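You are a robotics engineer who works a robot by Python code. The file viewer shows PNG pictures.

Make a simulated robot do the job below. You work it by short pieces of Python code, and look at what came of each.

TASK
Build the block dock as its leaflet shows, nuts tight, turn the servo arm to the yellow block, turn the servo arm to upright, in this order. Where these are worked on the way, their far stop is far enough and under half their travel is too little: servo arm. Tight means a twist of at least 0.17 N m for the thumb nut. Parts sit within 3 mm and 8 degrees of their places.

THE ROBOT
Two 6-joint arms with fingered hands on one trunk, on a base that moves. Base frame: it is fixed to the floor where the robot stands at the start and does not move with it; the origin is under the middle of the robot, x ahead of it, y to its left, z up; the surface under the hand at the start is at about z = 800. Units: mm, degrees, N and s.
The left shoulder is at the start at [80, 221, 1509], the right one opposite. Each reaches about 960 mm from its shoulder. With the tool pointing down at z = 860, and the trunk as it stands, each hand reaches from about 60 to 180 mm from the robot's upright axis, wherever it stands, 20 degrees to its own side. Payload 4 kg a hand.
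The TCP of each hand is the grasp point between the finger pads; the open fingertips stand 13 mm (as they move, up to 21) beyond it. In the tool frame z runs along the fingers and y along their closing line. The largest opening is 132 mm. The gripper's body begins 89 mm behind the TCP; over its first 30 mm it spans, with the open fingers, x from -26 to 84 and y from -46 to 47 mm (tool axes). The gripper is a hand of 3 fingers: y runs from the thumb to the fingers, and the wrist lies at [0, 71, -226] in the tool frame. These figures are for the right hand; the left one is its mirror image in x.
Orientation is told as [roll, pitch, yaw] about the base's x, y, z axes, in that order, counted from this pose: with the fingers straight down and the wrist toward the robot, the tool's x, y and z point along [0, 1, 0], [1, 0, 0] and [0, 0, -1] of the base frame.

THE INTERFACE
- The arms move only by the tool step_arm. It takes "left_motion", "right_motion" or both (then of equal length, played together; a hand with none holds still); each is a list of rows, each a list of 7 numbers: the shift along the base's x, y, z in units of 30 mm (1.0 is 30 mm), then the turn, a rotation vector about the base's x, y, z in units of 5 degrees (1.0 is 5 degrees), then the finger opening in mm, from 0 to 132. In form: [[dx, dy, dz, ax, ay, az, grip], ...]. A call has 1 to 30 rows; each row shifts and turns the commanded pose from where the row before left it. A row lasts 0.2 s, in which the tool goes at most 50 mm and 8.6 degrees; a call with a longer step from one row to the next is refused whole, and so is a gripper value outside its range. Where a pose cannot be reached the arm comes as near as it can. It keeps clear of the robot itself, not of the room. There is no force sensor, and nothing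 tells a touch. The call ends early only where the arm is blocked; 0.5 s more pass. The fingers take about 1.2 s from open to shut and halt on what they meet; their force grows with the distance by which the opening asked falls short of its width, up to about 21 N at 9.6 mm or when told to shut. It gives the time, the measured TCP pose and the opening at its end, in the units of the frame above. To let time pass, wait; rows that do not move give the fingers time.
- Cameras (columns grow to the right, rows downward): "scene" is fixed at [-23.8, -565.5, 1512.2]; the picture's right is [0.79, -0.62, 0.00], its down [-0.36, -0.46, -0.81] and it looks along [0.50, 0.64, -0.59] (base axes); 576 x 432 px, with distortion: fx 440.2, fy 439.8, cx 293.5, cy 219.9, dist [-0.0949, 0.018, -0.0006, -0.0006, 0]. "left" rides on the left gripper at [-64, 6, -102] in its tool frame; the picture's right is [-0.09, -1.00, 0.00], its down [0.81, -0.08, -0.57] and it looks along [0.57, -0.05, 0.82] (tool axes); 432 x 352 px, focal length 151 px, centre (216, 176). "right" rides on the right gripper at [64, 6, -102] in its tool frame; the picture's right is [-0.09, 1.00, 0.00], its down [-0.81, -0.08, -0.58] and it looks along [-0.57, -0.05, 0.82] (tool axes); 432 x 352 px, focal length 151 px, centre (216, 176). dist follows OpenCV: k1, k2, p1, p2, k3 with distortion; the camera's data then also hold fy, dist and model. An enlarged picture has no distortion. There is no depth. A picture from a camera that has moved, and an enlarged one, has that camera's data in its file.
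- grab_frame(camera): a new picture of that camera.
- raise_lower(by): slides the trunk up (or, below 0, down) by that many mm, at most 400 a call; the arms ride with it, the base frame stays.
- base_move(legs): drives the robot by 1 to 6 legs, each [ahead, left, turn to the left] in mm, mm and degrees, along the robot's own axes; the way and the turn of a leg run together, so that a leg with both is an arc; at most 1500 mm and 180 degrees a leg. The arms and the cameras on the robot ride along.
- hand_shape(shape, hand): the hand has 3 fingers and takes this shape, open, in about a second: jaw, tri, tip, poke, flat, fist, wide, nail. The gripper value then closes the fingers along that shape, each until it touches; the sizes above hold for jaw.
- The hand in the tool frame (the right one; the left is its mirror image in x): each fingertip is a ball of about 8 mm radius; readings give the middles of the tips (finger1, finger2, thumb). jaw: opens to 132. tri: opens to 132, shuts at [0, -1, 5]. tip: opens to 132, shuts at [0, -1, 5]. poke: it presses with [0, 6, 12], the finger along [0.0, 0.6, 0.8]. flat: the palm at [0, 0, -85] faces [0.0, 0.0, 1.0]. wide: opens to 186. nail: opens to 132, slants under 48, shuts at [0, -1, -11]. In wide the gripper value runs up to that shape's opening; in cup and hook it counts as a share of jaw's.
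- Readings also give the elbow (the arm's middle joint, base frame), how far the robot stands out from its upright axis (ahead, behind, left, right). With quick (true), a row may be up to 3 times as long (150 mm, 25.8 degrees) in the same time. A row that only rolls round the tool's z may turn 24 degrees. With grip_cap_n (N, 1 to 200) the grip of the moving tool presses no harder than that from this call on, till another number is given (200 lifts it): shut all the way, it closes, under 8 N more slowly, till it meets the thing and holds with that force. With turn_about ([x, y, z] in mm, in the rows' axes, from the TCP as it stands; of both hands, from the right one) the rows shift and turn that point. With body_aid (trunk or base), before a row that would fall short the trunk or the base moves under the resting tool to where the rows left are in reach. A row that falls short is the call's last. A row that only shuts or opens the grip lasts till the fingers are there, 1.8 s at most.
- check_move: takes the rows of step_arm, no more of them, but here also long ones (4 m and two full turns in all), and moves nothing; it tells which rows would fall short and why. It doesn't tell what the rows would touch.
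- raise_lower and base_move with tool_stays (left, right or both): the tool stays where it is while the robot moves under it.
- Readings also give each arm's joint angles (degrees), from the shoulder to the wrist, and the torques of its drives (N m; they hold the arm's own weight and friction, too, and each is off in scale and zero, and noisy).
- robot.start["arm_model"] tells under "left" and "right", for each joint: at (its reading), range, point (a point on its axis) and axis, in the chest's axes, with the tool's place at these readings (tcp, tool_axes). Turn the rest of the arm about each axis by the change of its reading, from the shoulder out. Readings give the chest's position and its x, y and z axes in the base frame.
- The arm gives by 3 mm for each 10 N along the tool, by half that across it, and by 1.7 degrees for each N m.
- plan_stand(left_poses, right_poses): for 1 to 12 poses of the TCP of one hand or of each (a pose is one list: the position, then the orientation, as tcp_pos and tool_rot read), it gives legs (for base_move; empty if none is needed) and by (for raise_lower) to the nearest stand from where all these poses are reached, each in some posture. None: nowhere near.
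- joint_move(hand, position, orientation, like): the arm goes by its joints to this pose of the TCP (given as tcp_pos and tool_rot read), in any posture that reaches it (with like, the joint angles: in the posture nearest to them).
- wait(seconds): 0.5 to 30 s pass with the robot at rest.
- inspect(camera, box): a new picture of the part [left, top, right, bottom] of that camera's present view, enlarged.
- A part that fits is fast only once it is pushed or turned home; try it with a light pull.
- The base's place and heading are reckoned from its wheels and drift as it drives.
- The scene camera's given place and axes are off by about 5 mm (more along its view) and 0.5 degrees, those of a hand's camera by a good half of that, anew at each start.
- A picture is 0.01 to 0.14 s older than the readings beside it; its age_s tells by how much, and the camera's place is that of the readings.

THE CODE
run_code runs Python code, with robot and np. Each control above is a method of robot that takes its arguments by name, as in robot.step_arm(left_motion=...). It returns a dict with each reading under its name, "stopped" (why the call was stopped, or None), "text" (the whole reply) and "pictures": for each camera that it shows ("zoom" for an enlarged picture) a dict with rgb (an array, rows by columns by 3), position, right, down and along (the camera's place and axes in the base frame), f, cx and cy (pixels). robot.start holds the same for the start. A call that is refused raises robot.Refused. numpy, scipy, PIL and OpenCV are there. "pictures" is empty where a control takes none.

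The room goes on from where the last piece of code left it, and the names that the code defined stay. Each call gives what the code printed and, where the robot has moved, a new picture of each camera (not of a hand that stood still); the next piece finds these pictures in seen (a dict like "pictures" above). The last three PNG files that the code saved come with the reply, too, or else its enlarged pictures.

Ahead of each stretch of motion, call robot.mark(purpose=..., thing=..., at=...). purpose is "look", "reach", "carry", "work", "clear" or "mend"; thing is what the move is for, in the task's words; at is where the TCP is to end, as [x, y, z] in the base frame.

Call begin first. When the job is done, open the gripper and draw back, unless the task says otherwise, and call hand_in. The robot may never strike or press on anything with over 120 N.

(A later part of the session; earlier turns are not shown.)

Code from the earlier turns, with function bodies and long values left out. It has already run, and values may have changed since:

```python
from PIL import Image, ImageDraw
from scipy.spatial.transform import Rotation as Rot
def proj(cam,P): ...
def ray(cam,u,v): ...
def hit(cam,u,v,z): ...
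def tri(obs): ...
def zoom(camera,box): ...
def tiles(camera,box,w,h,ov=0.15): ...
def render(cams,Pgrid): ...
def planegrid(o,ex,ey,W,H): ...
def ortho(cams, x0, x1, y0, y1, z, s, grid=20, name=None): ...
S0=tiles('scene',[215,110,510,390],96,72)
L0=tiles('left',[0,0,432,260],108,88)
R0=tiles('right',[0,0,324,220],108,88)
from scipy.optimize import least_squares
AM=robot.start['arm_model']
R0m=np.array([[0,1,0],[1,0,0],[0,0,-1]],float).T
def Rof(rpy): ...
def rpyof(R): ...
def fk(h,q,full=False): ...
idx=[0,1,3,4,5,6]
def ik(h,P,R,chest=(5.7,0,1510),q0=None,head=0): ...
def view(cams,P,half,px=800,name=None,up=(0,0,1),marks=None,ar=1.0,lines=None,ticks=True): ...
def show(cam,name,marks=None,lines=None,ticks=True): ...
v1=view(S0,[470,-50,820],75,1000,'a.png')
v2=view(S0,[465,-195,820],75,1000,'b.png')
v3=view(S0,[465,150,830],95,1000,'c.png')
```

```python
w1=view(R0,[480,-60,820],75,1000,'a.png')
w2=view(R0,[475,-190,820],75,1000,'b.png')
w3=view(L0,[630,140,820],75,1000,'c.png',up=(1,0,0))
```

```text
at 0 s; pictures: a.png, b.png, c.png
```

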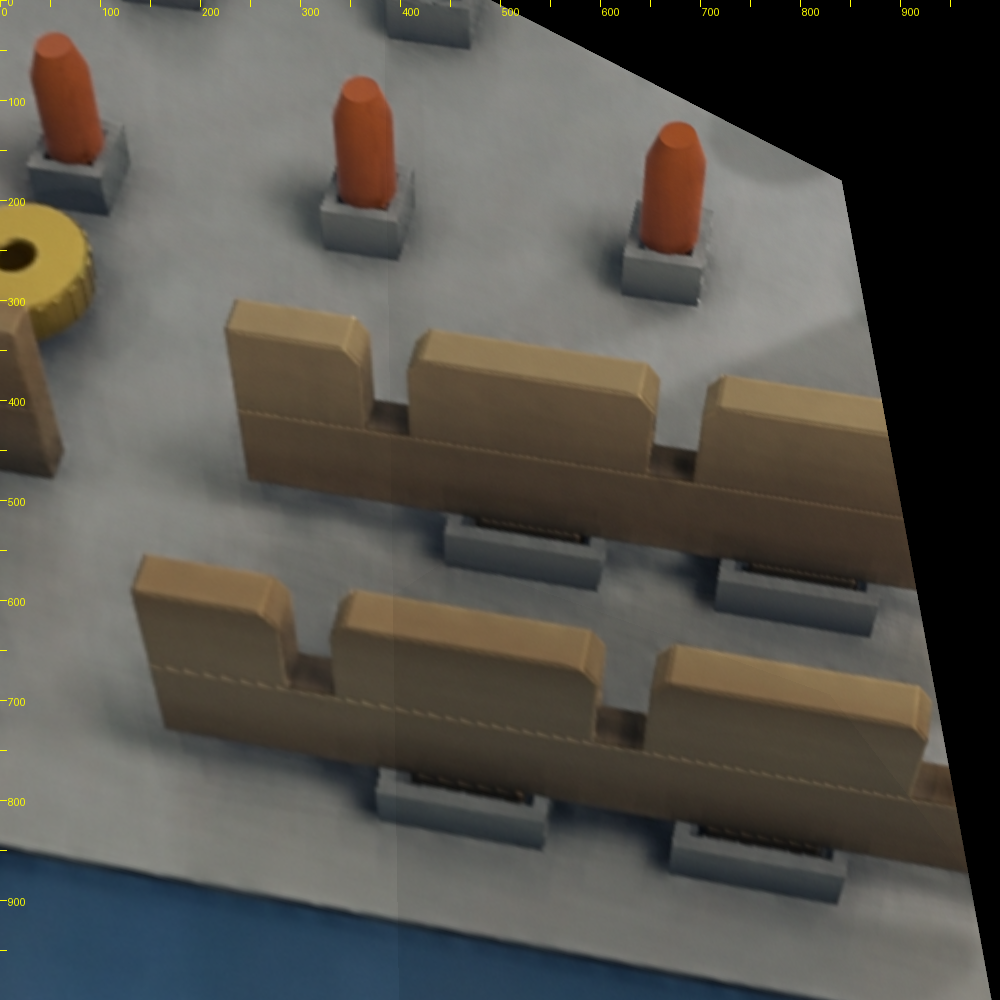

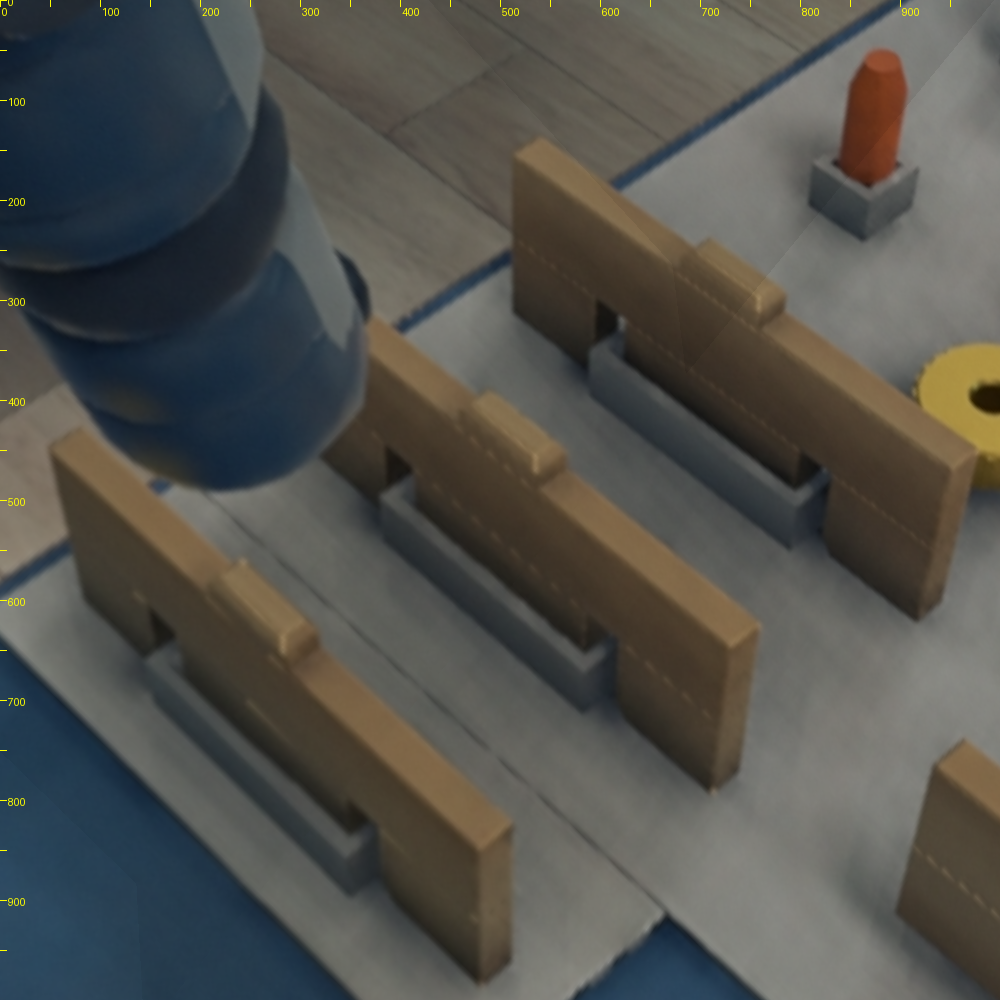

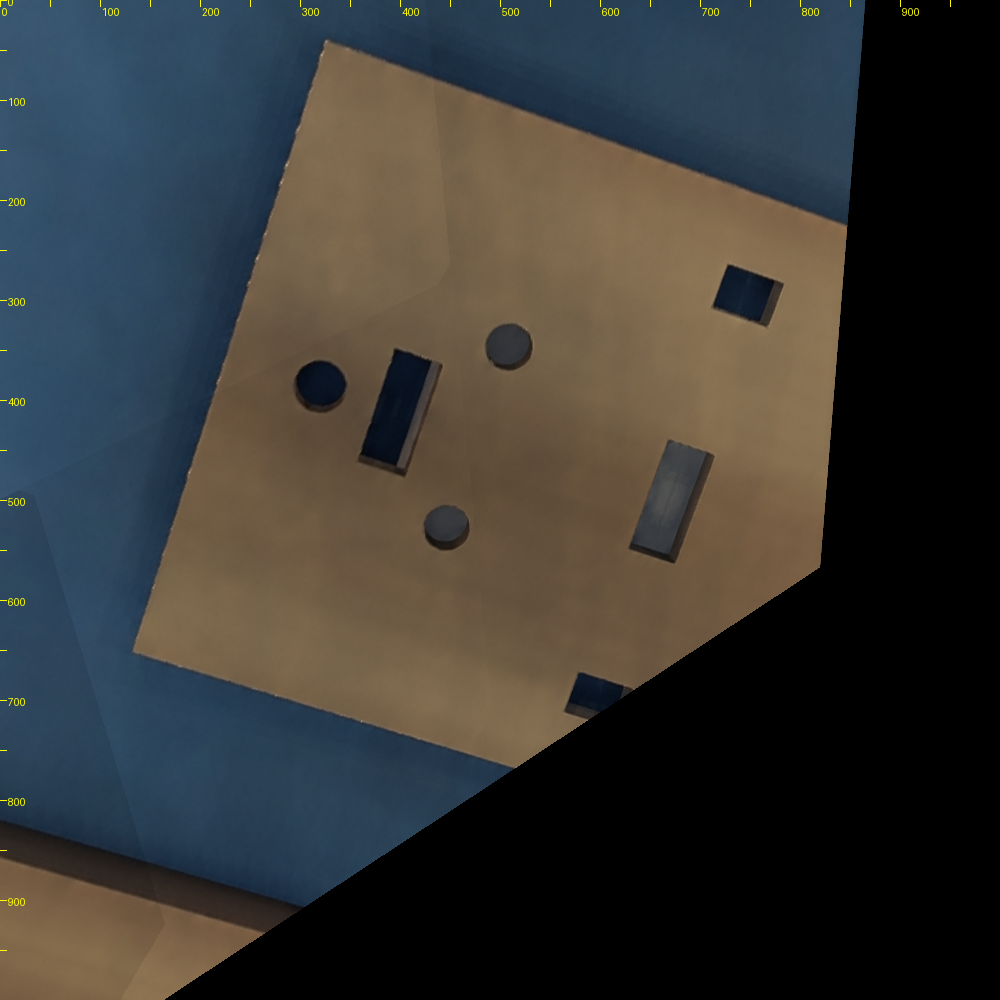

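```python
v4=view(S0,[625,115,820],85,1000,'a.png')
v5=view(S0,[520,330,930],130,800,'b.png',ar=1.3)
v6=view(S0,[350,-60,815],105,1100,'c.png')
```

```text
at 0 s; pictures: a.png, b.png, c.png
```

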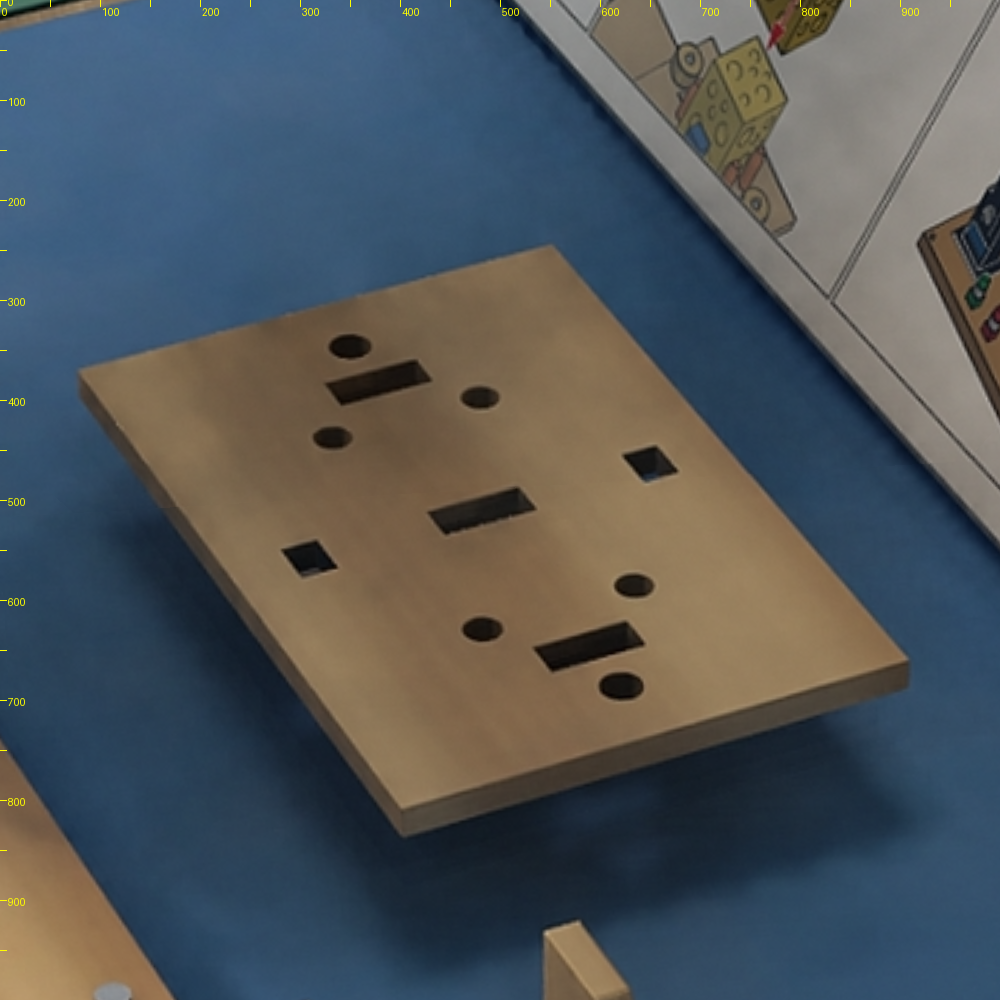

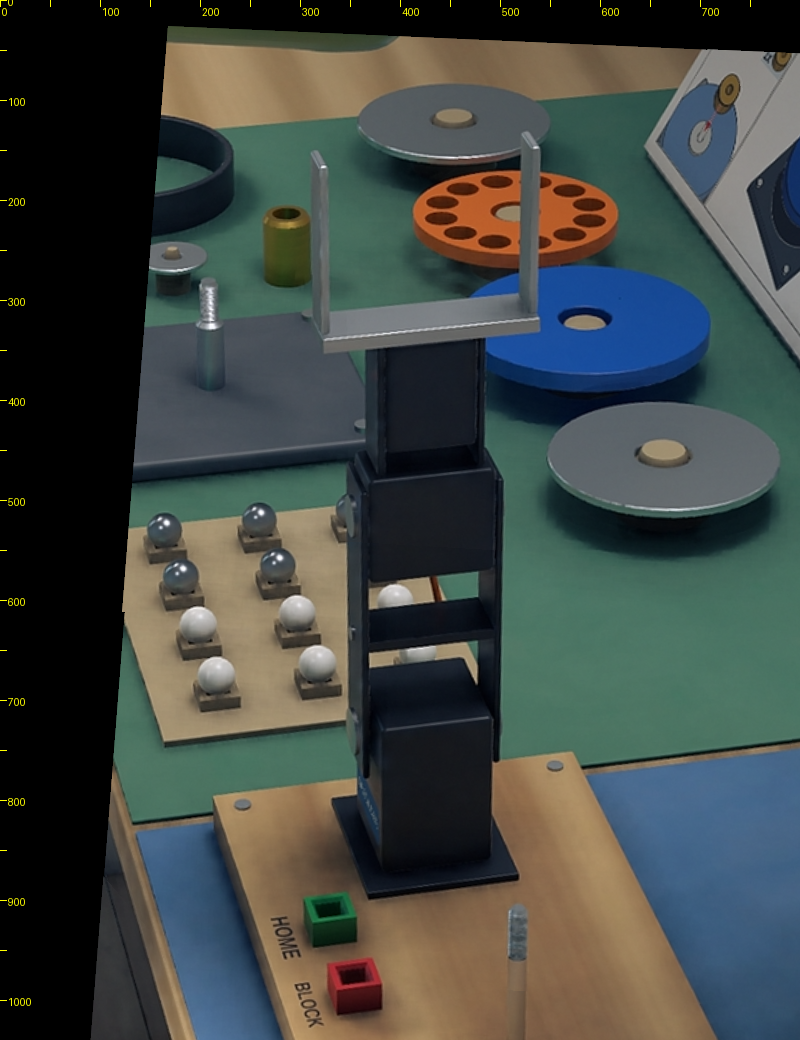

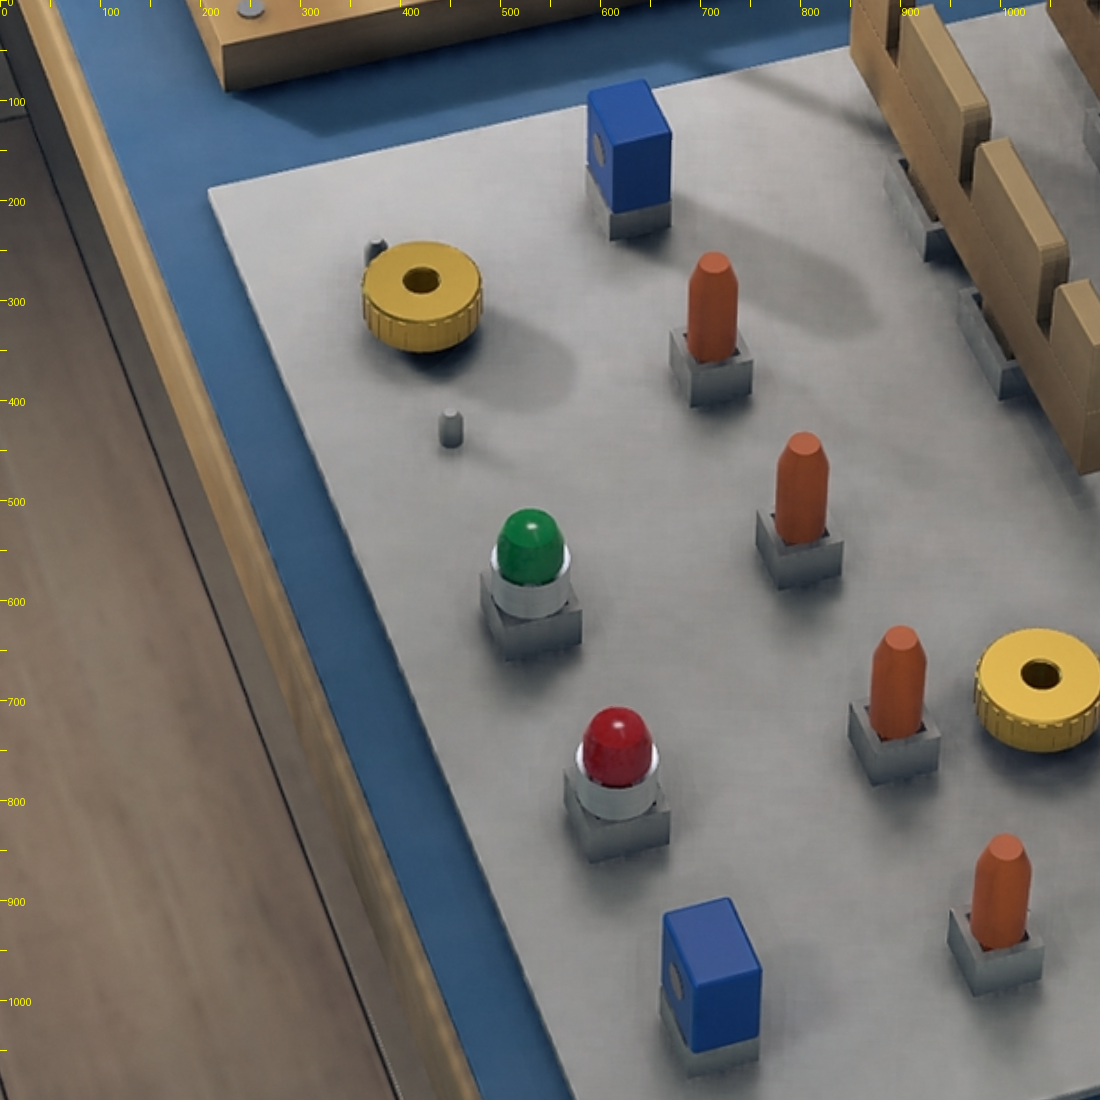

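```python
CAL={k:np.zeros(6) for k in ('scene','left','right')}   # dt (mm, camera axes), drot (deg, camera axes)
SHOTS={}
def orth(R):
    U,_,Vt=np.linalg.svd(R); return U@Vt
def mkshot(name,kind,tl,tool=None):
    c=tl[0]
    SHOTS[name]=dict(name=name,kind=kind,tiles=tl,pos=np.array(c['position'],float),R=orth(np.array([c['right'],c['down'],c['along']]).T),tool=tool,d=np.zeros(6))
    return name
def campose(sh,cal=None,d=None):
    c=(CAL[sh['kind']] if cal is None else cal)+(sh['d'] if d is None else d)
    return sh['pos']+sh['R']@c[:3], sh['R']@Rot.from_rotvec(np.radians(c[3:])).as_matrix()
def fixed(name):
    sh=SHOTS[name]; p,R=campose(sh)
    return [dict(t,position=p,right=R[:,0],down=R[:,1],along=R[:,2]) for t in sh['tiles']]
def V(name,P,half,px=900,out=None,up=(0,0,1),marks=None,ar=1.0,lines=None):
    cam=view(fixed(name),P,half,px,out,up,marks,ar,lines); cam['shot']=name; cam['Rphys']=campose(SHOTS[name])[1]
    return cam
OBS={}
def ob(cam,**kw):
    for n,(u,v) in kw.items():
        OBS[(n,cam['shot'])]=cam['Rphys'].T@ray(cam,u,v)
mkshot('S0','scene',S0);mkshot('L0','left',L0);mkshot('R0','right',R0)
for c,n in [(v1,'S0'),(v2,'S0'),(v3,'S0'),(v4,'S0'),(v5,'S0'),(v6,'S0'),(w1,'R0'),(w2,'R0'),(w3,'L0')]:
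    c['shot']=n;c['Rphys']=SHOTS[n]['R']
ob(v1,pin1=(120,564),pin2=(264,795),A_pm=(638,628),A_pp=(675,618),B_pm=(914,534),B_pp=(951,523),A_mm=(270,96),A_mp=(303,87),B_mm=(531,15),B_mp=(564,7))
ob(v6,pin3=(901,637),pin4=(1006,847),nut2=(1041,674),nut1=(422,280))
ob(w1,pin1=(678,134),pin2=(361,88),pin3=(54,44),A_pm=(235,300),A_pp=(226,328),B_pm=(143,555),B_pp=(133,588),nut2=(16,254))
ob(v2,C1_mm=(58,347),C1_mp=(91,335),C1_pm=(388,722),C1_pp=(424,708),C2_mm=(307,228),C2_mp=(339,213),C2_pm=(646,590),C2_pp=(680,575),C3_mm=(549,111),C3_mp=(579,96),C3_pm=(892,460),C3_pp=(927,444))
ob(w2,pin4=(882,61),C1_pm=(540,138),C1_pp=(513,155),C1_mm=(977,450),C1_mp=(953,470),C2_mm=(760,625),C2_mp=(730,648),C3_pm=(80,428),C3_pp=(52,447),C3_mm=(513,824),C3_mp=(479,850))
ob(v4,D_mm=(79,370),D_mp=(552,244),D_bL=(350,346),D_h1=(480,397),D_h2=(333,437),D_c=(482,510),D_sp=(650,463),D_pm=(401,809),D_pp=(909,659),D_bR=(621,686),D_h3=(634,585),D_h4=(482,629),D_sm=(310,558))
ob(w3,D_mp=(326,40),D_mm=(133,652),D_bL=(321,386),D_h1=(509,347),D_h2=(447,527),D_c=(672,501),D_sp=(748,295))
ob(v3,sl_mm=(368,533),sl_pm=(425,664),sl_mp=(584,493),sl_pp=(646,624),rv_pm=(311,842),rv_pp=(891,733),P_pm=(276,886),P_pp=(950,758),sockG=(133,188),sockR=(175,290))
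PTS={}
LEVEL={'pin':'pin','A_':'AB','B_':'AB','C1':'C','C2':'C','C3':'C','D_':'D','sl_':'P','P_':'P','rv_':'rv','sock':'sock','nut':'nut'}
def level(n):
    for k,v in LEVEL.items():
        if n.startswith(k): return v
    return None
def wray(n,s):
    p,R=campose(SHOTS[s]); return p,R@OBS[(n,s)]
def BA(verbose=True,sd=(0.15,0.04),extra=None):
    names=sorted({n for n,s in OBS}); cnt={n:sum(1 for k in OBS if k[0]==n) for n in names}
    okl={level(n) for n in names if cnt[n]>1}-{None}
    names=[n for n in names if cnt[n]>1 or level(n) in okl]
    shots=sorted({s for n,s in OBS if SHOTS[s]['kind']!='scene'}); kinds=['scene','left','right']
    for n in names:
        if n not in PTS:
            s=[k[1] for k in OBS if k[0]==n][0]; p,d=wray(n,s); PTS[n]=p+d*(825-p[2])/d[2]
    keys=[k for k in OBS if k[0] in names]; ni={n:i for i,n in enumerate(names)}
    x0=np.r_[np.concatenate([CAL[k] for k in kinds]),np.concatenate([SHOTS[s]['d'] for s in shots]),np.concatenate([PTS[n] for n in names])]
    o=18+6*len(shots); alls=sorted({k[1] for k in keys})
    grp={s:[k for k in keys if k[1]==s] for s in alls}
    D={s:np.array([OBS[k] for k in grp[s]]) for s in alls}; I={s:[ni[k[0]] for k in grp[s]] for s in alls}
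    lv={l:[ni[n] for n in names if level(n)==l] for l in okl}
    def f(x,detail=False):
        P=x[o:].reshape(-1,3); r=[]; det={}
        for s in alls:
            sh=SHOTS[s]; k=kinds.index(sh['kind']); d=x[18+6*shots.index(s):24+6*shots.index(s)] if s in shots else np.zeros(6)
            p,R=campose(sh,x[6*k:6*k+6],d); v=P[I[s]]-p; dist=np.linalg.norm(v,axis=1)
            e=np.cross(v,D[s]@R.T); sig=0.22 if sh['kind']=='scene' else 0.08+dist[:,None]*0.0006
            r.append((e/sig).ravel())
            if detail:
                for kk,ee in zip(grp[s],e): det[kk]=np.linalg.norm(ee)
        if detail: return det
        r.append(x[:6]/np.array([4,4,7,.4,.4,.4])); r.append(x[6:12]/np.array([2,2,3,.25,.25,.25])); r.append(x[12:18]/np.array([2,2,3,.25,.25,.25]))
        r.append((x[18:o].reshape(-1,6)/np.array([sd[0]]*3+[sd[1]]*3)).ravel())
        for l,ii in lv.items(): r.append((P[ii,2]-P[ii,2].mean())/0.15)
        if extra: r.append(extra({n:P[i] for n,i in ni.items()}))
        return np.concatenate(r)
    s=least_squares(f,x0,loss='soft_l1',f_scale=2.0,max_nfev=30); x=s.x
    for i,k in enumerate(kinds): CAL[k]=x[6*i:6*i+6].copy()
    for i,sn in enumerate(shots): SHOTS[sn]['d']=x[18+6*i:24+6*i].copy()
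    for n,i in ni.items(): PTS[n]=x[o+3*i:o+3*i+3].copy()
    det=f(x,True); cov=np.linalg.pinv(s.jac.T@s.jac); sg=np.sqrt(np.diag(cov))
    if verbose:
        for i,k in enumerate(kinds): print(k,CAL[k].round(2),'+-',sg[6*i:6*i+6].round(2))
        print('rms',np.sqrt(np.mean(np.square(list(det.values())))).round(3),'worst',[(k,round(v,2)) for k,v in sorted(det.items(),key=lambda a:-a[1])[:6]])
        print('shot d',{sn:SHOTS[sn]['d'].round(2).tolist() for sn in shots[-6:]})
    return {n:sg[o+3*i:o+3*i+3] for n,i in ni.items()}
np.set_printoptions(suppress=True,linewidth=160)
sg=BA()
for n in sorted(PTS): print(n,PTS[n].round(1),sg[n].round(1))
```

```text
scene [-0.14 -0.36 -3.88  0.04  0.02  0.15] +- [3.37 3.14 6.94 0.16 0.19 0.2 ]
left [ 4.9  -0.91  0.95  0.17  2.49  0.61] +- [3.13 1.87 2.96 0.26 0.98 0.4 ]
right [-2.29 -7.19  3.22  0.31  0.83 -0.04] +- [2.35 4.2  2.22 0.19 0.28 0.21]
rms 3.581 worst [(('nut2', 'R0'), np.float64(26.82)), (('A_pm', 'R0'), np.float64(5.32)), (('A_pp', 'R0'), np.float64(5.24)), (('B_pp', 'R0'), np.float64(4.95)), (('B_pm', 'R0'), np.float64(4.88)), (('pin1', 'R0'), np.float64(1.63))]
shot d {'L0': [0.08, -0.01, 0.01, 0.0, 0.18, 0.01], 'R0': [-0.03, -0.17, 0.05, 0.01, 0.01, -0.0]}
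A_mm [502.1  36.1 828.6] [2.6 3.8 4.6]
A_mp [507.4  34.1 828.6] [2.6 3.8 4.6]
A_pm [459.2 -90.6 829. ] [2.5 3.5 4.6]
A_pp [464.6 -92.8 829. ] [2.5 3.4 4.6]
B_mm [545.9  21.7 828.6] [2.6 3.8 4.6]
B_mp [551.1  19.4 828.6] [2.6 3.8 4.6]
B_pm [ 502.3 -105.1  829. ] [2.5 3.4 4.6]
B_pp [ 507.9 -107.2  829. ] [2.5 3.4 4.6]
C1_mm [ 446.1 -124.7  824.2] [2.4 3.3 4.5]
C1_mp [ 451.2 -126.8  824.2] [2.4 3.3 4.5]
C1_pm [ 417.6 -210.9  824.3] [2.5 3.4 4.5]
C1_pp [ 423.  -213.3  824.2] [2.5 3.4 4.5]
C2_mm [ 489.2 -139.4  824.1] [2.3 3.3 4.5]
C2_mp [ 494.7 -141.3  824.1] [2.3 3.3 4.5]
C2_pm [ 460.6 -225.6  824.2] [2.4 3.4 4.5]
C2_pp [ 466.  -227.9  824.2] [2.4 3.4 4.5]
C3_mm [ 532.7 -154.   824.1] [2.4 3.3 4.5]
C3_mp [ 538.2 -155.9  824.1] [2.4 3.3 4.5]
C3_pm [ 504.  -240.3  824.2] [2.4 3.4 4.5]
C3_pp [ 509.5 -242.5  824.3] [2.4 3.4 4.5]
D_bL [633.7 161.3 825.6] [4.6 3.1 3.9]
D_bR [599.8  59.5 825.7] [4.3 2.8 3.9]
D_c [616.6 109.9 825.8] [4.5 3.  3.8]
D_h1 [639.4 134.4 825.7] [4.6 3.  3.8]
D_h2 [612.8 143.1 825.7] [4.6 3.1 3.9]
D_h3 [620.6  77.5 825.7] [4.4 2.8 3.9]
D_h4 [594.   86.3 825.7] [4.4 2.9 3.9]
D_mm [594.4 188.8 825.7] [4.6 3.3 3.9]
D_mp [681.5 160.  825.6] [4.8 3.  3.9]
D_pm [552.1  61.1 825.7] [4.2 2.8 3.9]
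D_pp [639.   31.9 825.7] [4.4 2.7 3.9]
D_sm [586.7 120.4 825.7] [4.4 3.  3.9]
D_sp [646.9 100.1 825.7] [4.5 2.8 3.8]
nut1 [368.7   8.8 821.9] [14.8 21.6 26. ]
nut2 [ 401.3 -142.8  821.5] [15.9 16.  26. ]
pin1 [419.2 -20.8 821.5] [2.5 3.6 4.6]
pin2 [402.6 -70.8 821.5] [2.5 3.5 4.6]
pin3 [ 385.9 -120.7  821.5] [2.6 3.4 4.6]
pin4 [ 369.3 -171.   821.5] [2.6 3.4 4.6]
at 0 s; pictures: none, as the robot has not moved
```

```python
def triang(n):
    A=np.zeros((3,3));b=np.zeros(3); rs=[wray(*k) for k in OBS if k[0]==n]
    if len(rs)<2: return None
    for p,d in rs: M=np.eye(3)-np.outer(d,d);A+=M;b+=M@p
    x=np.linalg.solve(A,b); return x,[round(float(np.linalg.norm(np.cross(x-p,d))),2) for p,d in rs]
def reinit():
    names=sorted({n for n,s in OBS}); zl={}
    for n in names:
        t=triang(n)
        if t is not None: PTS[n]=t[0]; zl.setdefault(level(n),[]).append(t[0][2])
    for n in names:
        if triang(n) is None and level(n) is not None and level(n) in zl:
            p,d=wray(*[k for k in OBS if k[0]==n][0]); PTS[n]=p+d*(np.mean(zl[level(n)])-p[2])/d[2]
for k in CAL: CAL[k]=np.zeros(6)
for s in SHOTS.values(): s['d']=np.zeros(6)
for n in sorted({n for n,s in OBS}):
    t=triang(n)
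    if t: print(n,t[0].round(1),t[1])
```

```text
A_pm [452.3 -96.5 839.2] [0.42, 0.42]
A_pp [457.6 -98.3 839. ] [0.65, 0.65]
B_pm [ 495.6 -111.   838.4] [0.61, 0.61]
B_pp [ 501.  -112.8  838.4] [0.29, 0.29]
C1_mm [ 441.7 -128.7  830.7] [0.18, 0.18]
C1_mp [ 446.8 -130.6  830.3] [0.38, 0.38]
C1_pm [ 412.7 -215.1  832.9] [0.47, 0.47]
C1_pp [ 418.1 -217.4  832.5] [0.4, 0.4]
C2_mm [ 484.9 -143.4  829.8] [0.58, 0.58]
C2_mp [ 490.4 -145.4  829.9] [0.63, 0.63]
C3_mm [ 528.6 -158.1  829.3] [1.33, 1.33]
C3_mp [ 534.1 -160.   829.5] [1.45, 1.45]
C3_pm [ 499.5 -244.5  831.9] [2.15, 2.15]
C3_pp [ 504.8 -246.4  832. ] [1.58, 1.58]
D_bL [644.4 169.  814.6] [3.33, 3.33]
D_c [626.3 115.8 816.6] [3.44, 3.44]
D_h1 [649.9 140.9 815.7] [3.64, 3.64]
D_h2 [622.7 150.1 815.5] [3.12, 3.12]
D_mm [604.3 197.8 814. ] [1.98, 1.98]
D_mp [694.  167.7 814.3] [4.2, 4.2]
D_sp [657.2 105.4 817. ] [4.08, 4.08]
nut2 [ 409.4 -134.4  807.8] [0.72, 0.72]
pin1 [415.7 -23.3 826.5] [2.17, 2.17]
pin2 [398.6 -74.1 827.7] [1.68, 1.68]
pin3 [ 381.6 -124.5  828.7] [1.12, 1.12]
pin4 [ 364.9 -175.   829.5] [0.64, 0.64]
at 0 s; pictures: none, as the robot has not moved
```

```python
reinit(); sg=BA()
e=(PTS['A_pm']-PTS['A_mm'])+(PTS['B_pm']-PTS['B_mm'])+(PTS['pin4']-PTS['pin1'])
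TH=np.degrees(np.arctan2(e[0],-e[1])); print('table yaw',TH)
def setT(th):
    global TH,EU,EW,EZ,RT
    TH=th; t=np.radians(th); EW=np.array([np.cos(t),np.sin(t),0]); EU=np.array([np.sin(t),-np.cos(t),0]); EZ=np.array([0,0,1.]); RT=np.array([EU,EW,EZ]).T
setT(TH)
def T(P): return np.array(P,float)@RT
def Wd(u,w=None,z=None): return (np.array(u,float) if w is None else np.array([u,w,z],float))@RT.T
for n in sorted(PTS): print(n,PTS[n].round(1),T(PTS[n]).round(1),sg[n].round(1))
```

```text
scene [ 0.98 -2.01 -1.33  0.43  0.38  0.4 ] +- [3.13 3.07 6.28 0.15 0.16 0.16]
left [-0.67  0.02 -0.75  0.    0.01 -0.08] +- [1.77 1.71 2.83 0.23 0.24 0.21]
right [-0.79 -0.63  1.94 -0.02  0.33  0.05] +- [1.82 1.83 1.9  0.16 0.19 0.19]
rms 0.14 worst [(('B_pm', 'R0'), np.float64(0.44)), (('C3_pp', 'R0'), np.float64(0.43)), (('C3_pm', 'R0'), np.float64(0.39)), (('B_pm', 'S0'), np.float64(0.32)), (('C1_pm', 'R0'), np.float64(0.27)), (('C3_pp', 'S0'), np.float64(0.26))]
shot d {'L0': [-0.0, 0.0, -0.0, 0.0, 0.0, -0.0], 'R0': [-0.0, -0.0, 0.0, -0.0, 0.01, 0.0]}
table yaw -19.05051137109791
A_mm [503.2  26.7 845.4] [-189.5  466.9  845.4] [1.9 2.1 3. ]
A_mp [508.3  24.7 845.4] [-189.2  472.4  845.4] [1.9 2.1 3. ]
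A_pm [460.6 -96.8 845.4] [-58.8 466.9 845.4] [1.9 1.9 3. ]
A_pp [465.8 -98.7 845.3] [-58.7 472.5 845.3] [1.9 1.9 3. ]
B_mm [546.1  12.3 845.4] [-189.9  512.2  845.4] [1.8 2.  3. ]
B_mp [551.2  10.  845.4] [-189.4  517.8  845.4] [1.8 2.  3. ]
B_pm [ 503.1 -111.3  845.3] [-59.  511.8 845.3] [1.8 1.9 3. ]
B_pp [ 508.5 -113.2  845.4] [-59.  517.6 845.4] [1.8 1.9 3. ]
C1_mm [ 449.9 -128.3  836.2] [-25.6 467.1 836.2] [1.9 2.  3. ]
C1_mp [ 454.9 -130.3  836.1] [-25.3 472.6 836.1] [1.9 2.  3. ]
C1_pm [ 420.7 -213.3  836.2] [ 64.3 467.3 836.2] [2.1 2.2 3. ]
C1_pp [ 426.  -215.6  836.1] [ 64.8 473.1 836.1] [2.  2.2 3. ]
C2_mm [ 492.4 -143.   836.1] [-25.6 512.1 836.1] [1.8 2.  3. ]
C2_mp [ 497.8 -145.   836.1] [-25.5 517.8 836.1] [1.8 2.  3. ]
C2_pm [ 463.2 -228.2  836.1] [ 64.5 512.3 836.1] [2.  2.2 3. ]
C2_pp [ 468.5 -230.5  836.1] [ 65.  518.1 836.1] [2.  2.2 3. ]
C3_mm [ 535.2 -157.7  836.1] [-25.6 557.3 836.1] [1.8 2.  3. ]
C3_mp [ 540.6 -159.6  836.1] [-25.6 563.  836.1] [1.8 2.  3. ]
C3_pm [ 505.9 -242.8  836.1] [ 64.4 557.5 836.1] [1.9 2.3 3. ]
C3_pp [ 511.3 -244.9  836.1] [ 64.6 563.2 836.1] [1.9 2.3 3. ]
D_bL [649.  165.7 828. ] [-368.5  559.4  828. ] [2.2 2.4 3.1]
D_bR [613.7  63.2 828. ] [-260.   559.5  828. ] [2.2 2.1 3.1]
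D_c [631.6 114.5 828. ] [-314.4  559.6  828. ] [2.2 2.3 3.1]
D_h1 [654.5 138.7 828. ] [-344.7  573.4  828. ] [2.2 2.3 3.1]
D_h2 [628.1 147.7 828. ] [-344.7  545.5  828. ] [2.2 2.3 3.1]
D_h3 [634.9  81.3 828. ] [-284.1  573.6  828. ] [2.2 2.2 3.1]
D_h4 [608.2  90.3 828. ] [-283.8  545.4  828. ] [2.2 2.2 3.1]
D_mm [610.1 193.7 828. ] [-382.2  513.5  828. ] [2.2 2.5 3.1]
D_mp [697. 164. 828.] [-382.5  605.3  828. ] [2.3 2.4 3.1]
D_pm [565.6  64.9 828. ] [-246.   513.4  828. ] [2.2 2.2 3.1]
D_pp [652.8  35.1 828. ] [-246.3  605.6  828. ] [2.2 2.1 3.1]
D_sm [601.3 124.8 828. ] [-314.2  527.6  828. ] [2.2 2.3 3.1]
D_sp [661.7 104.2 828. ] [-314.5  591.5  828. ] [2.2 2.2 3.1]
nut1 [387.   22.6 813.1] [-147.7  358.4  813.1] [2.2 2.2 3.2]
nut2 [ 417.7 -133.9  813.1] [ -9.8 438.6 813.1] [2.1 2.  3.2]
pin1 [424.3 -25.2 833.3] [-114.7  409.3  833.3] [2.  2.  3.1]
pin2 [407.4 -74.6 833.3] [-62.5 409.5 833.3] [2.1 2.  3.1]
pin3 [ 390.4 -123.9  833.3] [-10.3 409.4 833.3] [2.1 2.  3.1]
pin4 [ 373.4 -173.5  833.2] [ 42.1 409.6 833.2] [2.2 2.1 3.1]
at 0 s; pictures: none, as the robot has not moved
```

```python
def refix(cam):
    sh=SHOTS[cam['shot']]; p,R=campose(sh); M=R@cam['Rphys'].T
    return dict(cam,position=p,right=M@cam['right'],down=M@cam['down'],along=M@cam['along'],Rphys=R)
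def H(cam,u,v,z): return T(hit(refix(cam),u,v,z))
def ZV(cam,u,v,Pt):
    """height at which the pixel's ray passes the upright through table point Pt"""
    c=refix(cam); d=ray(c,u,v); P=Wd(Pt); t=((P-c['position'])[:2]@d[:2])/(d[:2]@d[:2]); q=c['position']+t*d
    return round(q[2],2), round(np.linalg.norm((q-P)[:2]),2)
print('A bottom',ZV(v1,636,804,T(PTS['A_pm'])),'mid',ZV(v1,637,718,T(PTS['A_pm'])))
print('C1 bottom',ZV(v2,393,882,T(PTS['C1_pm'])),'mid',ZV(v2,391,806,T(PTS['C1_pm'])))
print('deck bottom',ZV(v4,403,837,T(PTS['D_pm'])))
for zt in (800,):
    pb=H(v3,277,940,zt); print('plate bottom',pb,ZV(v3,276,886,pb))
zp=ZV(v3,276,886,pb)[0]
for n,uv in dict(sl_mm=(368,533),sl_pm=(425,664),sl_mp=(584,493),sl_pp=(646,624),c1=(276,886),c2=(950,758),s1=(396,640),s2=(430,633),s3=(454,688),s4=(420,694),boltR=(586,751),boltL=(432,416)).items(): print(n,H(v3,*uv,zp).round(1))
bR=H(v3,586,751,zp);print('bolt top',ZV(v3,588,506,bR),'thread',ZV(v3,587,585,bR))
sb=H(v3,153,354,zp);print('sock',sb,ZV(v3,150,313,sb))
print('C1 tab top',ZV(v2,250,538,T(PTS['C1_pm'])+[-37,0.7,0]))
print('holder',H(v1,520,712,802),ZV(v1,519,672,H(v1,520,712,802)))
```

```text
A bottom (np.float64(809.05), np.float64(0.0)) mid (np.float64(827.1), np.float64(0.06))
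C1 bottom (np.float64(799.55), np.float64(0.05)) mid (np.float64(817.33), np.float64(0.05))
deck bottom (np.float64(822.22), np.float64(0.26))
plate bottom [-229.44127041  338.55627133  800.        ] (np.float64(813.18), np.float64(0.15))
sl_mm [-325.3  381.3  813.2]
sl_pm [-283.3  381.4  813.2]
sl_mp [-326.   425.6  813.2]
sl_pp [-283.3  425.4  813.2]
c1 [-229.4  338.7  813.2]
c2 [-229.8  468.4  813.2]
s1 [-291.8  378.   813.2]
s2 [-292.   384.8  813.2]
s3 [-274.9  384.8  813.2]
s4 [-274.9  378.2  813.2]
boltR [-250.3  403.6  813.2]
boltL [-358.6  403.4  813.2]
bolt top (np.float64(871.14), np.float64(0.09)) thread (np.float64(852.87), np.float64(0.13))
sock [-394.54754971  354.29074581  813.18      ] (np.float64(823.51), np.float64(0.22))
C1 tab top (np.float64(841.31), np.float64(0.21))
holder [-89.52461198 462.62541742 802.        ] (np.float64(810.54), np.float64(0.15))
at 0 s; pictures: none, as the robot has not moved
```

```python
def rotm(a,ang):
    x,y,z=a; K=np.array([[0,-z,y],[z,0,-x],[-y,x,0]]); return np.eye(3)+np.sin(ang)*K+(1-np.cos(ang))*K@K
CH=np.array(robot.start['chest axes']).T
_A={h:[np.array(AM[h]['axis'][i])/np.linalg.norm(AM[h]['axis'][i]) for i in idx] for h in AM}
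_P={h:[np.array(AM[h]['point'][i]) for i in idx] for h in AM}
def fkj(h,x):
    m=AM[h]; R=np.eye(3); t=np.zeros(3); ax=[];pp=[]
    for k,i in enumerate(idx):
        a=_A[h][k];p=_P[h][k]; ax.append(R@a); pp.append(R@p+t)
        Ri=rotm(a,np.radians(x[k]-m['at'][i])); t=t+R@(p-Ri@p); R=R@Ri
    P=R@np.array(m['tcp'])+t; Rt=R@orth(np.array(m['tool_axes']).T)
    J=np.array([np.r_[np.cross(a,P-p),a*300] for a,p in zip(ax,pp)]).T
    return P,Rt,J,pp
def ikf(h,P,R,cz=1510,x0=None,base=(0,0,0)):
    Rb=Rot.from_euler('z',base[2],degrees=True).as_matrix(); Rc=Rb@orth(CH)
    Pc=Rc.T@(np.array(P,float)-(Rb@np.array([5.7,0,0])+[base[0],base[1],cz])); Rr=Rc.T@R
    if x0 is None:
        sgn=1 if h=='left' else -1
        az=np.degrees(np.arctan2(Pc[1]-sgn*221,Pc[0]-74)); y=Rr[:,1]; psi=(np.degrees(np.arctan2(y[1],y[0]))-az+180)%360-180
        x0=[az*sgn,10,50,-35*np.sin(np.radians(psi))*(-sgn),-80,-psi*0.9*(-sgn)]
    x=np.array(x0,float)
    for it in range(60):
        p,r,J,_=fkj(h,x); e=np.r_[Pc-p,Rot.from_matrix(Rr@r.T).as_rotvec()*300]
        if np.linalg.norm(e)<0.02: break
        dx=np.degrees(np.linalg.solve(J.T@J+np.eye(6)*20,J.T@e)); dx*=min(1,20/np.abs(dx).max()); x+=dx; x[2]=max(x[2],2)
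    return x,np.linalg.norm(e)
def good(x,e): return e<0.5 and abs(x[4])<113 and x[2]>10 and abs(x[5])<169 and abs(x[3])<160 and abs(x[0])<105 and -64<x[1]<122 and x[2]<145
def Drange(h,P,yaw,base=(0,0,0),rp=(0,0)):
    ok=[];x=None
    for D in range(300,860,10):
        xx,e=ikf(h,[P[0],P[1],850],Rof([rp[0],rp[1],yaw]),850+D,x,base)
        if e<0.5: x=xx
        if good(xx,e): ok.append(D)
    return (min(ok),max(ok)) if ok else None
loc=dict(ribA=(484,-36),ribB=(527,-51),C1=(438,-172),C3=(523,-201),deck=(632,114),asm=(481,156),nut1=(387,23),pin4=(373,-173),blue2=(312,-155),cube1=(600,-187),cube2=(745,-255),sock=(480,280))
for h in ('right','left'):
    print(h)
    for n,P in loc.items(): print('  ',n,{y:Drange(h,P,y) for y in (-109,-19,71,161)})
```

```text
right
   ribA {-109: (320, 820), -19: (660, 740), 71: (650, 740), 161: (310, 820)}
   ribB {-109: (310, 790), -19: (640, 710), 71: (620, 710), 161: (300, 800)}
   C1 {-109: (400, 850), -19: (710, 800), 71: (630, 820), 161: (320, 850)}
   C3 {-109: (390, 810), -19: (680, 730), 71: (590, 760), 161: (300, 830)}
   deck {-109: (300, 630), -19: (420, 420), 71: None, 161: (300, 620)}
   asm {-109: (300, 750), -19: (540, 640), 71: (590, 600), 161: (300, 720)}
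   nut1 {-109: (320, 850), -19: (640, 800), 71: (700, 780), 161: (370, 850)}
   pin4 {-109: (410, 850), -19: (720, 850), 71: (650, 850), 161: (400, 850)}
   blue2 {-109: (430, 850), -19: (720, 850), 71: (670, 850), 161: (450, 850)}
   cube1 {-109: (330, 740), -19: (620, 640), 71: (550, 680), 161: (300, 780)}
   cube2 {-109: (300, 530), -19: None, 71: (350, 430), 161: (300, 620)}
   sock {-109: (300, 660), -19: (410, 490), 71: None, 161: (300, 590)}
left
   ribA {-109: (540, 740), -19: (660, 690), 71: (410, 770), 161: (360, 810)}
   ribB {-109: (500, 700), -19: (620, 630), 71: (380, 730), 161: (390, 780)}
   C1 {-109: (560, 660), -19: (610, 630), 71: (300, 740), 161: (300, 770)}
   C3 {-109: (470, 550), -19: None, 71: (300, 640), 161: (300, 690)}
   deck {-109: (370, 680), -19: (570, 570), 71: (450, 650), 161: (580, 750)}
   asm {-109: (460, 820), -19: (710, 760), 71: (550, 800), 161: (490, 850)}
   nut1 {-109: (580, 830), -19: (720, 800), 71: (450, 850), 161: (370, 850)}
   pin4 {-109: (600, 710), -19: (640, 690), 71: (310, 780), 161: (300, 800)}
   blue2 {-109: (640, 750), -19: (660, 740), 71: (330, 820), 161: (300, 830)}
   cube1 {-109: (370, 440), -19: None, 71: (300, 550), 161: (300, 630)}
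   cube2 {-109: None, -19: None, 71: None, 161: None}
   sock {-109: (380, 840), -19: (700, 770), 71: (620, 790), 161: (300, 850)}
at 0 s; pictures: none, as the robot has not moved
```

```python
zp=813.2
for n,uv in dict(f1=(369,897),f2=(518,880),f3=(332,800),b1=(385,868),b2=(491,857)).items(): print(n,H(v5,*uv,zp+(0 if n[0]=='f' else 2)).round(1))
def WV(cam,u,v,w):
    c=refix(cam); d=T(ray(c,u,v)); p=T(c['position']); return p+d*(w-p[1])/d[1]
for n,uv,w in [('pivot',(353,733),379),('elbow',(350,514),379),('pin',(352,633),379),('fork top near',(318,155),369),('fork top far',(530,135),438),('bar',(324,352),367),('bar2',(540,331),440)]: print(n,WV(v5,*uv,w).round(1))
b1=H(v5,385,868,zp+2); print('servo top',ZV(v5,381,728,b1))
```

```text
f1 [-456.8  378.1  813.2]
f2 [-455.4  429.2  813.2]
f3 [-517.7  378.2  813.2]
b1 [-469.5  386.4  815.2]
b2 [-468.   422.9  815.2]
pivot [-484.8  379.   860.5]
elbow [-486.7  379.   943. ]
pin [-485.1  379.   899.2]
fork top near [-482.2  369.  1071.7]
fork top far [-489.6  438.  1068.9]
bar [-466.7  367.  1012.2]
bar2 [-480.6  440.  1005.1]
servo top (np.float64(870.75), np.float64(1.16))
at 0 s; pictures: none, as the robot has not moved
```

```python
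from scipy.interpolate import CubicSpline, PchipInterpolator
ST=dict(robot.start)
CMD={h:dict(P=np.array(ST[h+'_tcp_pos'],float),R=Rof(ST[h+'_tool_rot']),g=132.0) for h in ('left','right')}
LOG=[]
def meas(h): return np.array(ST[h+'_tcp_pos'],float),Rof(ST[h+'_tool_rot'])
def Y(yaw,roll=0,pitch=0): return Rof([roll,pitch,yaw])
def q6(h): return np.array(ST[h+'_joint angles'],float)[idx]
def cz(): return ST['chest position'][2]
def fkw(h,x,c=None):
    P,R,J,pp=fkj(h,x); o=np.array([5.7,0,cz() if c is None else c]); Rc=orth(CH)
    return Rc@P+o,Rc@R,[Rc@p+o for p in pp]
def ease(n): 
    t=np.arange(1,n+1)/n; return 0.5*t+0.5*(3*t*t-2*t**3) if n>2 else t
def torows(h,poses):
    P,R=CMD[h]['P'],CMD[h]['R']; rows=[]
    for p,r,g in poses:
        rows.append([float(v) for v in np.r_[(p-P)/30,np.degrees(Rot.from_matrix(r@R.T).as_rotvec())/5,g]]); P,R=p,r
    return rows
def cur(h): return (CMD[h]['P'].copy(),CMD[h]['R'].copy(),CMD[h]['g'])
def line(a,b,v=30,w=7.5,n=None,smooth=True):
    rv=Rot.from_matrix(b[1]@a[1].T).as_rotvec()
    if n is None: n=max(1,int(np.ceil(max(np.linalg.norm(b[0]-a[0])/v,np.degrees(np.linalg.norm(rv))/w)*(1.25 if smooth else 1))))
    ts=ease(n) if smooth else np.arange(1,n+1)/n
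    return [(a[0]+(b[0]-a[0])*t,Rot.from_rotvec(rv*t).as_matrix()@a[1],a[2]+(b[2]-a[2])*t) for t in ts]
def resample(dense,v=32,w=8.0,n=None):
    c=[0]
    for a,b in zip(dense[:-1],dense[1:]): c.append(c[-1]+max(np.linalg.norm(b[0]-a[0])/v,np.degrees(Rot.from_matrix(b[1]@a[1].T).magnitude())/w,1e-6))
    c=np.array(c); 
    if n is None: n=int(np.ceil(c[-1]))+2
    wts=np.ones(n)
    if n>=5: wts[0]=wts[-1]=0.35; wts[1]=wts[-2]=0.75
    ts=np.cumsum(wts)/wts.sum()*c[-1]; out=[]
    for t in ts:
        i=min(np.searchsorted(c,t-1e-9),len(c)-1); i=max(i,1); f=(t-c[i-1])/(c[i]-c[i-1]); a,b=dense[i-1],dense[i]
        out.append((a[0]+(b[0]-a[0])*f,Rot.from_rotvec(Rot.from_matrix(b[1]@a[1].T).as_rotvec()*f).as_matrix()@a[1],a[2]+(b[2]-a[2])*f))
    return out
def jpath(h,wps,start=None,x0=None):
    """dense path, smooth in joint space, through poses (P,R,g)"""
    s=start or cur(h); xs=[ikf(h,s[0],s[1],cz(),q6(h) if x0 is None else x0)[0]]; gs=[s[2]]
    for p in wps:
        if len(p)==2: xs.append(np.array(p[0],float)); gs.append(p[1]); continue
        x,e=ikf(h,p[0],p[1],cz()); assert e<0.5,(p[0],e); xs.append(x); gs.append(p[2])
    xs=np.array(xs); t=np.r_[0,np.cumsum(np.linalg.norm(np.diff(xs,axis=0),axis=1))]
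    f=PchipInterpolator(t,np.c_[xs,gs]); out=[]
    for tt in np.linspace(0,t[-1],150):
        y=f(tt); P,R,_=fkw(h,y[:6]); out.append((P,R,float(y[6])))
    out[0]=s
    if len(wps[-1])==3: out[-1]=wps[-1]
    return out
def handpts(h,g):
    sx=1 if h=='right' else -1; o=g/2+8
    pts=[([x,o,5],9) for x in(-12,12)]+[([0,-o,4],9)]+[([x,(o+35)/2+8,-40],14) for x in (-13,13)]+[([0,-(o+35)/2-8,-40],14)]
    pts+=[([0,0,-115],48),([sx*68,6,-108],24),([0,35,-175],48),([0,71,-226],55)]
    return np.array([p for p,r in pts],float),np.array([r for p,r in pts],float)
def dbox(p,lo,hi): return np.linalg.norm(np.maximum(np.maximum(np.array(lo)-p,p-np.array(hi)),0),axis=-1)
def segs(pp):
    a=[pp[1]+(pp[2]-pp[1])*t for t in np.linspace(0,1,6)]+[pp[2]+(pp[4]-pp[2])*t for t in np.linspace(0,1,8)]
    return np.array(a)
def bodypts(h,p,x):
    hp,hr=handpts(h,p[2]); A=hp@p[1].T+p[0]; S=segs(fkw(h,x)[2]); return np.r_[A,S],np.r_[hr,np.full(len(S),55.)]
def clear(h,poses,x0=None,other=None):
    x=q6(h) if x0 is None else x0; res=dict(servo=1e9,leaf=1e9,low=1e9,arm=1e9); bad=[]; xs=[]
    oh='left' if h=='right' else 'right'
    for i,p in enumerate(poses):
        x,e=ikf(h,p[0],p[1],cz(),x); xs.append(x)
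        if not good(x,e): bad.append((i,x.round(0).tolist(),round(e,1)))
        B,r=bodypts(h,p,x); t=B@RT
        res['servo']=min(res['servo'],(dbox(t,[-505,365,800],[-463,442,1075])-r).min())
        dl=np.maximum((640-t[:,1])*0.866+(t[:,2]-798)*0.5,0); dl=np.sqrt(dl**2+np.maximum(t[:,0]+145,0)**2+np.maximum(t[:,2]-1065,0)**2)
        res['leaf']=min(res['leaf'],(dl-r).min()); res['low']=min(res['low'],(t[:,2]-r).min())
        O,orr=bodypts(oh,cur(oh),q6(oh)) if other is None else bodypts(oh,other[0][i],other[1][i])
        res['arm']=min(res['arm'],(np.linalg.norm(B[:,None]-O[None],axis=-1)-r[:,None]-orr[None]).min())
    print(h,len(poses),'rows',{k:round(float(v)) for k,v in res.items()},'end q',x.round(0),'BAD' if bad else '',bad[:3])
    return xs
def report(hs=('left','right')):
    for h in hs:
        P,R=meas(h); print(h,'T',T(P).round(2),'err',T(P-CMD[h]['P']).round(2),np.degrees(T(Rot.from_matrix(R@CMD[h]['R'].T).as_rotvec())).round(2),'rot',ST[h+'_tool_rot'],'gap',ST[h+'_finger_gap'],'cz',cz(),'t',ST['clock'])
def upd(r):
    ST.update({k:v for k,v in r.items()}); LOG.append({k:v for k,v in r.items() if k!='pictures'})
    if r.get('stopped'): print('STOPPED:',r['stopped'])
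    return r
def run(left=None,right=None,quiet=False,**kw):
    d={h:p for h,p in (('left',left),('right',right)) if p}; n=max(len(p) for p in d.values())
    d={h:p+[p[-1]]*(n-len(p)) for h,p in d.items()}
    for i in range(0,n,30):
        r=upd(robot.step_arm(**{h+'_motion':torows(h,p[i:i+30]) for h,p in d.items()},**kw))
        for h,p in d.items(): q=p[i:i+30][-1]; CMD[h]=dict(P=q[0].copy(),R=q[1].copy(),g=q[2])
        if r.get('stopped'): print(r['text']); break
    if not quiet: report(d.keys())
    return r
def chk(**d): print(robot.check_move(**{h+'_motion':torows(h,p[:30]) for h,p in d.items()})['text'])
YA=TH+180
tgtR=(Wd(-124.3,515,925),Y(YA),34.)
tgtL=(np.array([320,380,960.]),Y(-146),34.)
dR=jpath('right',[tgtR])
xl0=q6('left'); xl1=ikf('left',tgtL[0],tgtL[1],cz())[0]; print(xl0,xl1.round(0))
dL=jpath('left',[tgtL])
pR=resample(dR,n=28); pL=resample(dL,n=28)
xl=clear('left',pL); xr=clear('right',pR,other=(pL,xl))
for a,b in list(zip(pR,pL))[::3]: print(a[0].round(0),rpyof(a[1]).round(0),b[0].round(0),rpyof(b[1]).round(0))
```

```text
[   0.    36.5   58.5    0.  -106.2    0. ] [  33.  -25.  127.   -0.  -62. -179.]
left 28 rows {'servo': -48, 'leaf': 64, 'low': 894, 'arm': 192} end q [  33.  -25.  127.   -0.  -62. -179.] BAD [(25, [32.0, -23.0, 124.0, -0.0, -63.0, -172.0], np.float64(0.0)), (26, [33.0, -24.0, 126.0, -0.0, -62.0, -177.0], np.float64(0.0)), (27, [33.0, -25.0, 127.0, -0.0, -62.0, -179.0], np.float64(0.0))]
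right 28 rows {'servo': 257, 'leaf': -8, 'low': 880, 'arm': 190} end q [ -27.    7.   91.  -29.  -70. -131.]  []
[ 664. -147.  984.] [ 1. -1.  2.] [727. 223. 985.] [ -1. -29.  -2.]
[ 675. -113.  961.] [ 6. -9. 17.] [709. 233. 968.] [ -2. -35. -16.]
[676. -78. 942.] [  7. -17.  34.] [677. 243. 956.] [  1. -40. -35.]
[665. -49. 929.] [  5. -23.  53.] [632. 254. 947.] [  8. -43. -57.]
[645. -28. 919.] [  1. -26.  73.] [578. 268. 939.] [ 16. -40. -79.]
[618. -15. 912.] [ -4. -25.  95.] [520. 285. 932.] [ 21. -33. -98.]
[590. -13. 908.] [ -7. -21. 115.] [461. 306. 929.] [  21.  -24. -113.]
[563. -21. 908.] [ -8. -14. 133.] [405. 331. 932.] [  17.  -14. -126.]
[540. -36. 915.] [ -5.  -6. 150.] [353. 359. 944.] [   8.   -5. -138.]
[527. -51. 925.] [  0.   0. 161.] [320. 380. 960.] [   0.    0. -146.]
at 0 s; pictures: none, as the robot has not moved
```

```python
tgtL=(np.array([320,370,960.]),Y(-115),34.)
dL=jpath('left',[([-8,22,72,-35,-90,-55],70.),([2,-8,108,-34,-84,-95],40.),tgtL])
dR=jpath('right',[([-8,36,55,-22,-108,-40],70.),tgtR])
pR=resample(dR,n=28); pL=resample(dL,n=28)
xl=clear('left',pL); xr=clear('right',pR,other=(pL,xl))
for a,b in list(zip(pR,pL))[::3]: print(a[0].round(0),rpyof(a[1]).round(0),b[0].round(0),rpyof(b[1]).round(0))
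print(np.abs(np.array(torows('left',pL))).max(0),np.abs(np.array(torows('right',pR))).max(0))
chk(left=pL,right=pR)
```

```text
left 28 rows {'servo': -2, 'leaf': 57, 'low': 906, 'arm': 170} end q [  22.  -24.  126.  -27.  -73. -136.]  []
right 28 rows {'servo': 292, 'leaf': 27, 'low': 911, 'arm': 167} end q [ -27.    7.   91.  -29.  -70. -131.] BAD [(0, [-6.0, 58.0, 16.0, 3.0, -113.0, 5.0], np.float64(0.0))]
[ 665. -154.  986.] [-0. -1.  2.] [729. 220. 986.] [  1. -29.  -2.]
[ 687. -172.  975.] [-3. -8. 17.] [732. 208. 980.] [ 12. -29. -23.]
[ 688. -176.  969.] [ -7. -12.  36.] [723. 203. 972.] [ 21. -24. -44.]
[ 663. -161.  958.] [ -6. -14.  55.] [698. 204. 959.] [ 25. -15. -62.]
[ 635. -137.  949.] [ -6. -14.  74.] [641. 205. 934.] [ 21. -10. -78.]
[ 608. -113.  943.] [ -6. -14.  93.] [569. 233. 923.] [ 17.  -8. -87.]
[582. -91. 938.] [ -7. -11. 112.] [498. 264. 926.] [ 14.  -5. -93.]
[559. -74. 933.] [ -6.  -8. 130.] [428. 298. 935.] [   9.   -3. -101.]
[539. -60. 928.] [ -3.  -3. 148.] [363. 339. 949.] [   4.   -1. -109.]
[527. -51. 925.] [  0.   0. 161.] [320. 370. 960.] [   0.    0. -115.]
[  0.80210042   0.48785647   0.30489415   0.67247125   0.4493916    1.19449887 129.99177074] [  0.32437699   0.27825643   0.14518938   0.37285048   0.59370603   1.26736309 128.84122891]
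left hand would fall short: row 27, 28 (row 27: the arm would meet the robot's body; short by 7.0 mm and 1.0 degrees; the last pose is in reach with the trunk moved by -50.0 mm; with body_aid the robot looks for a place from which the rows are in reach)
right hand would fall short: row 1 (row 1: joint 5 at its end (1 is at the shoulder); short by 3.0 mm and 1.0 degrees; another posture of the arm reaches the last pose; with body_aid the robot looks for a place from which the rows are in reach)
left fingertips at the last pose, as now bent (base frame): [[276.0, 307.0, 957.0], [298.0, 297.0, 957.0], [350.0, 437.0, 958.0]]
right fingertips at the last pose, as now bent (base frame): [[449.0, -38.0, 923.0], [457.0, -16.0, 923.0], [594.0, -75.0, 923.0]]
at 0 s; pictures: scene
```

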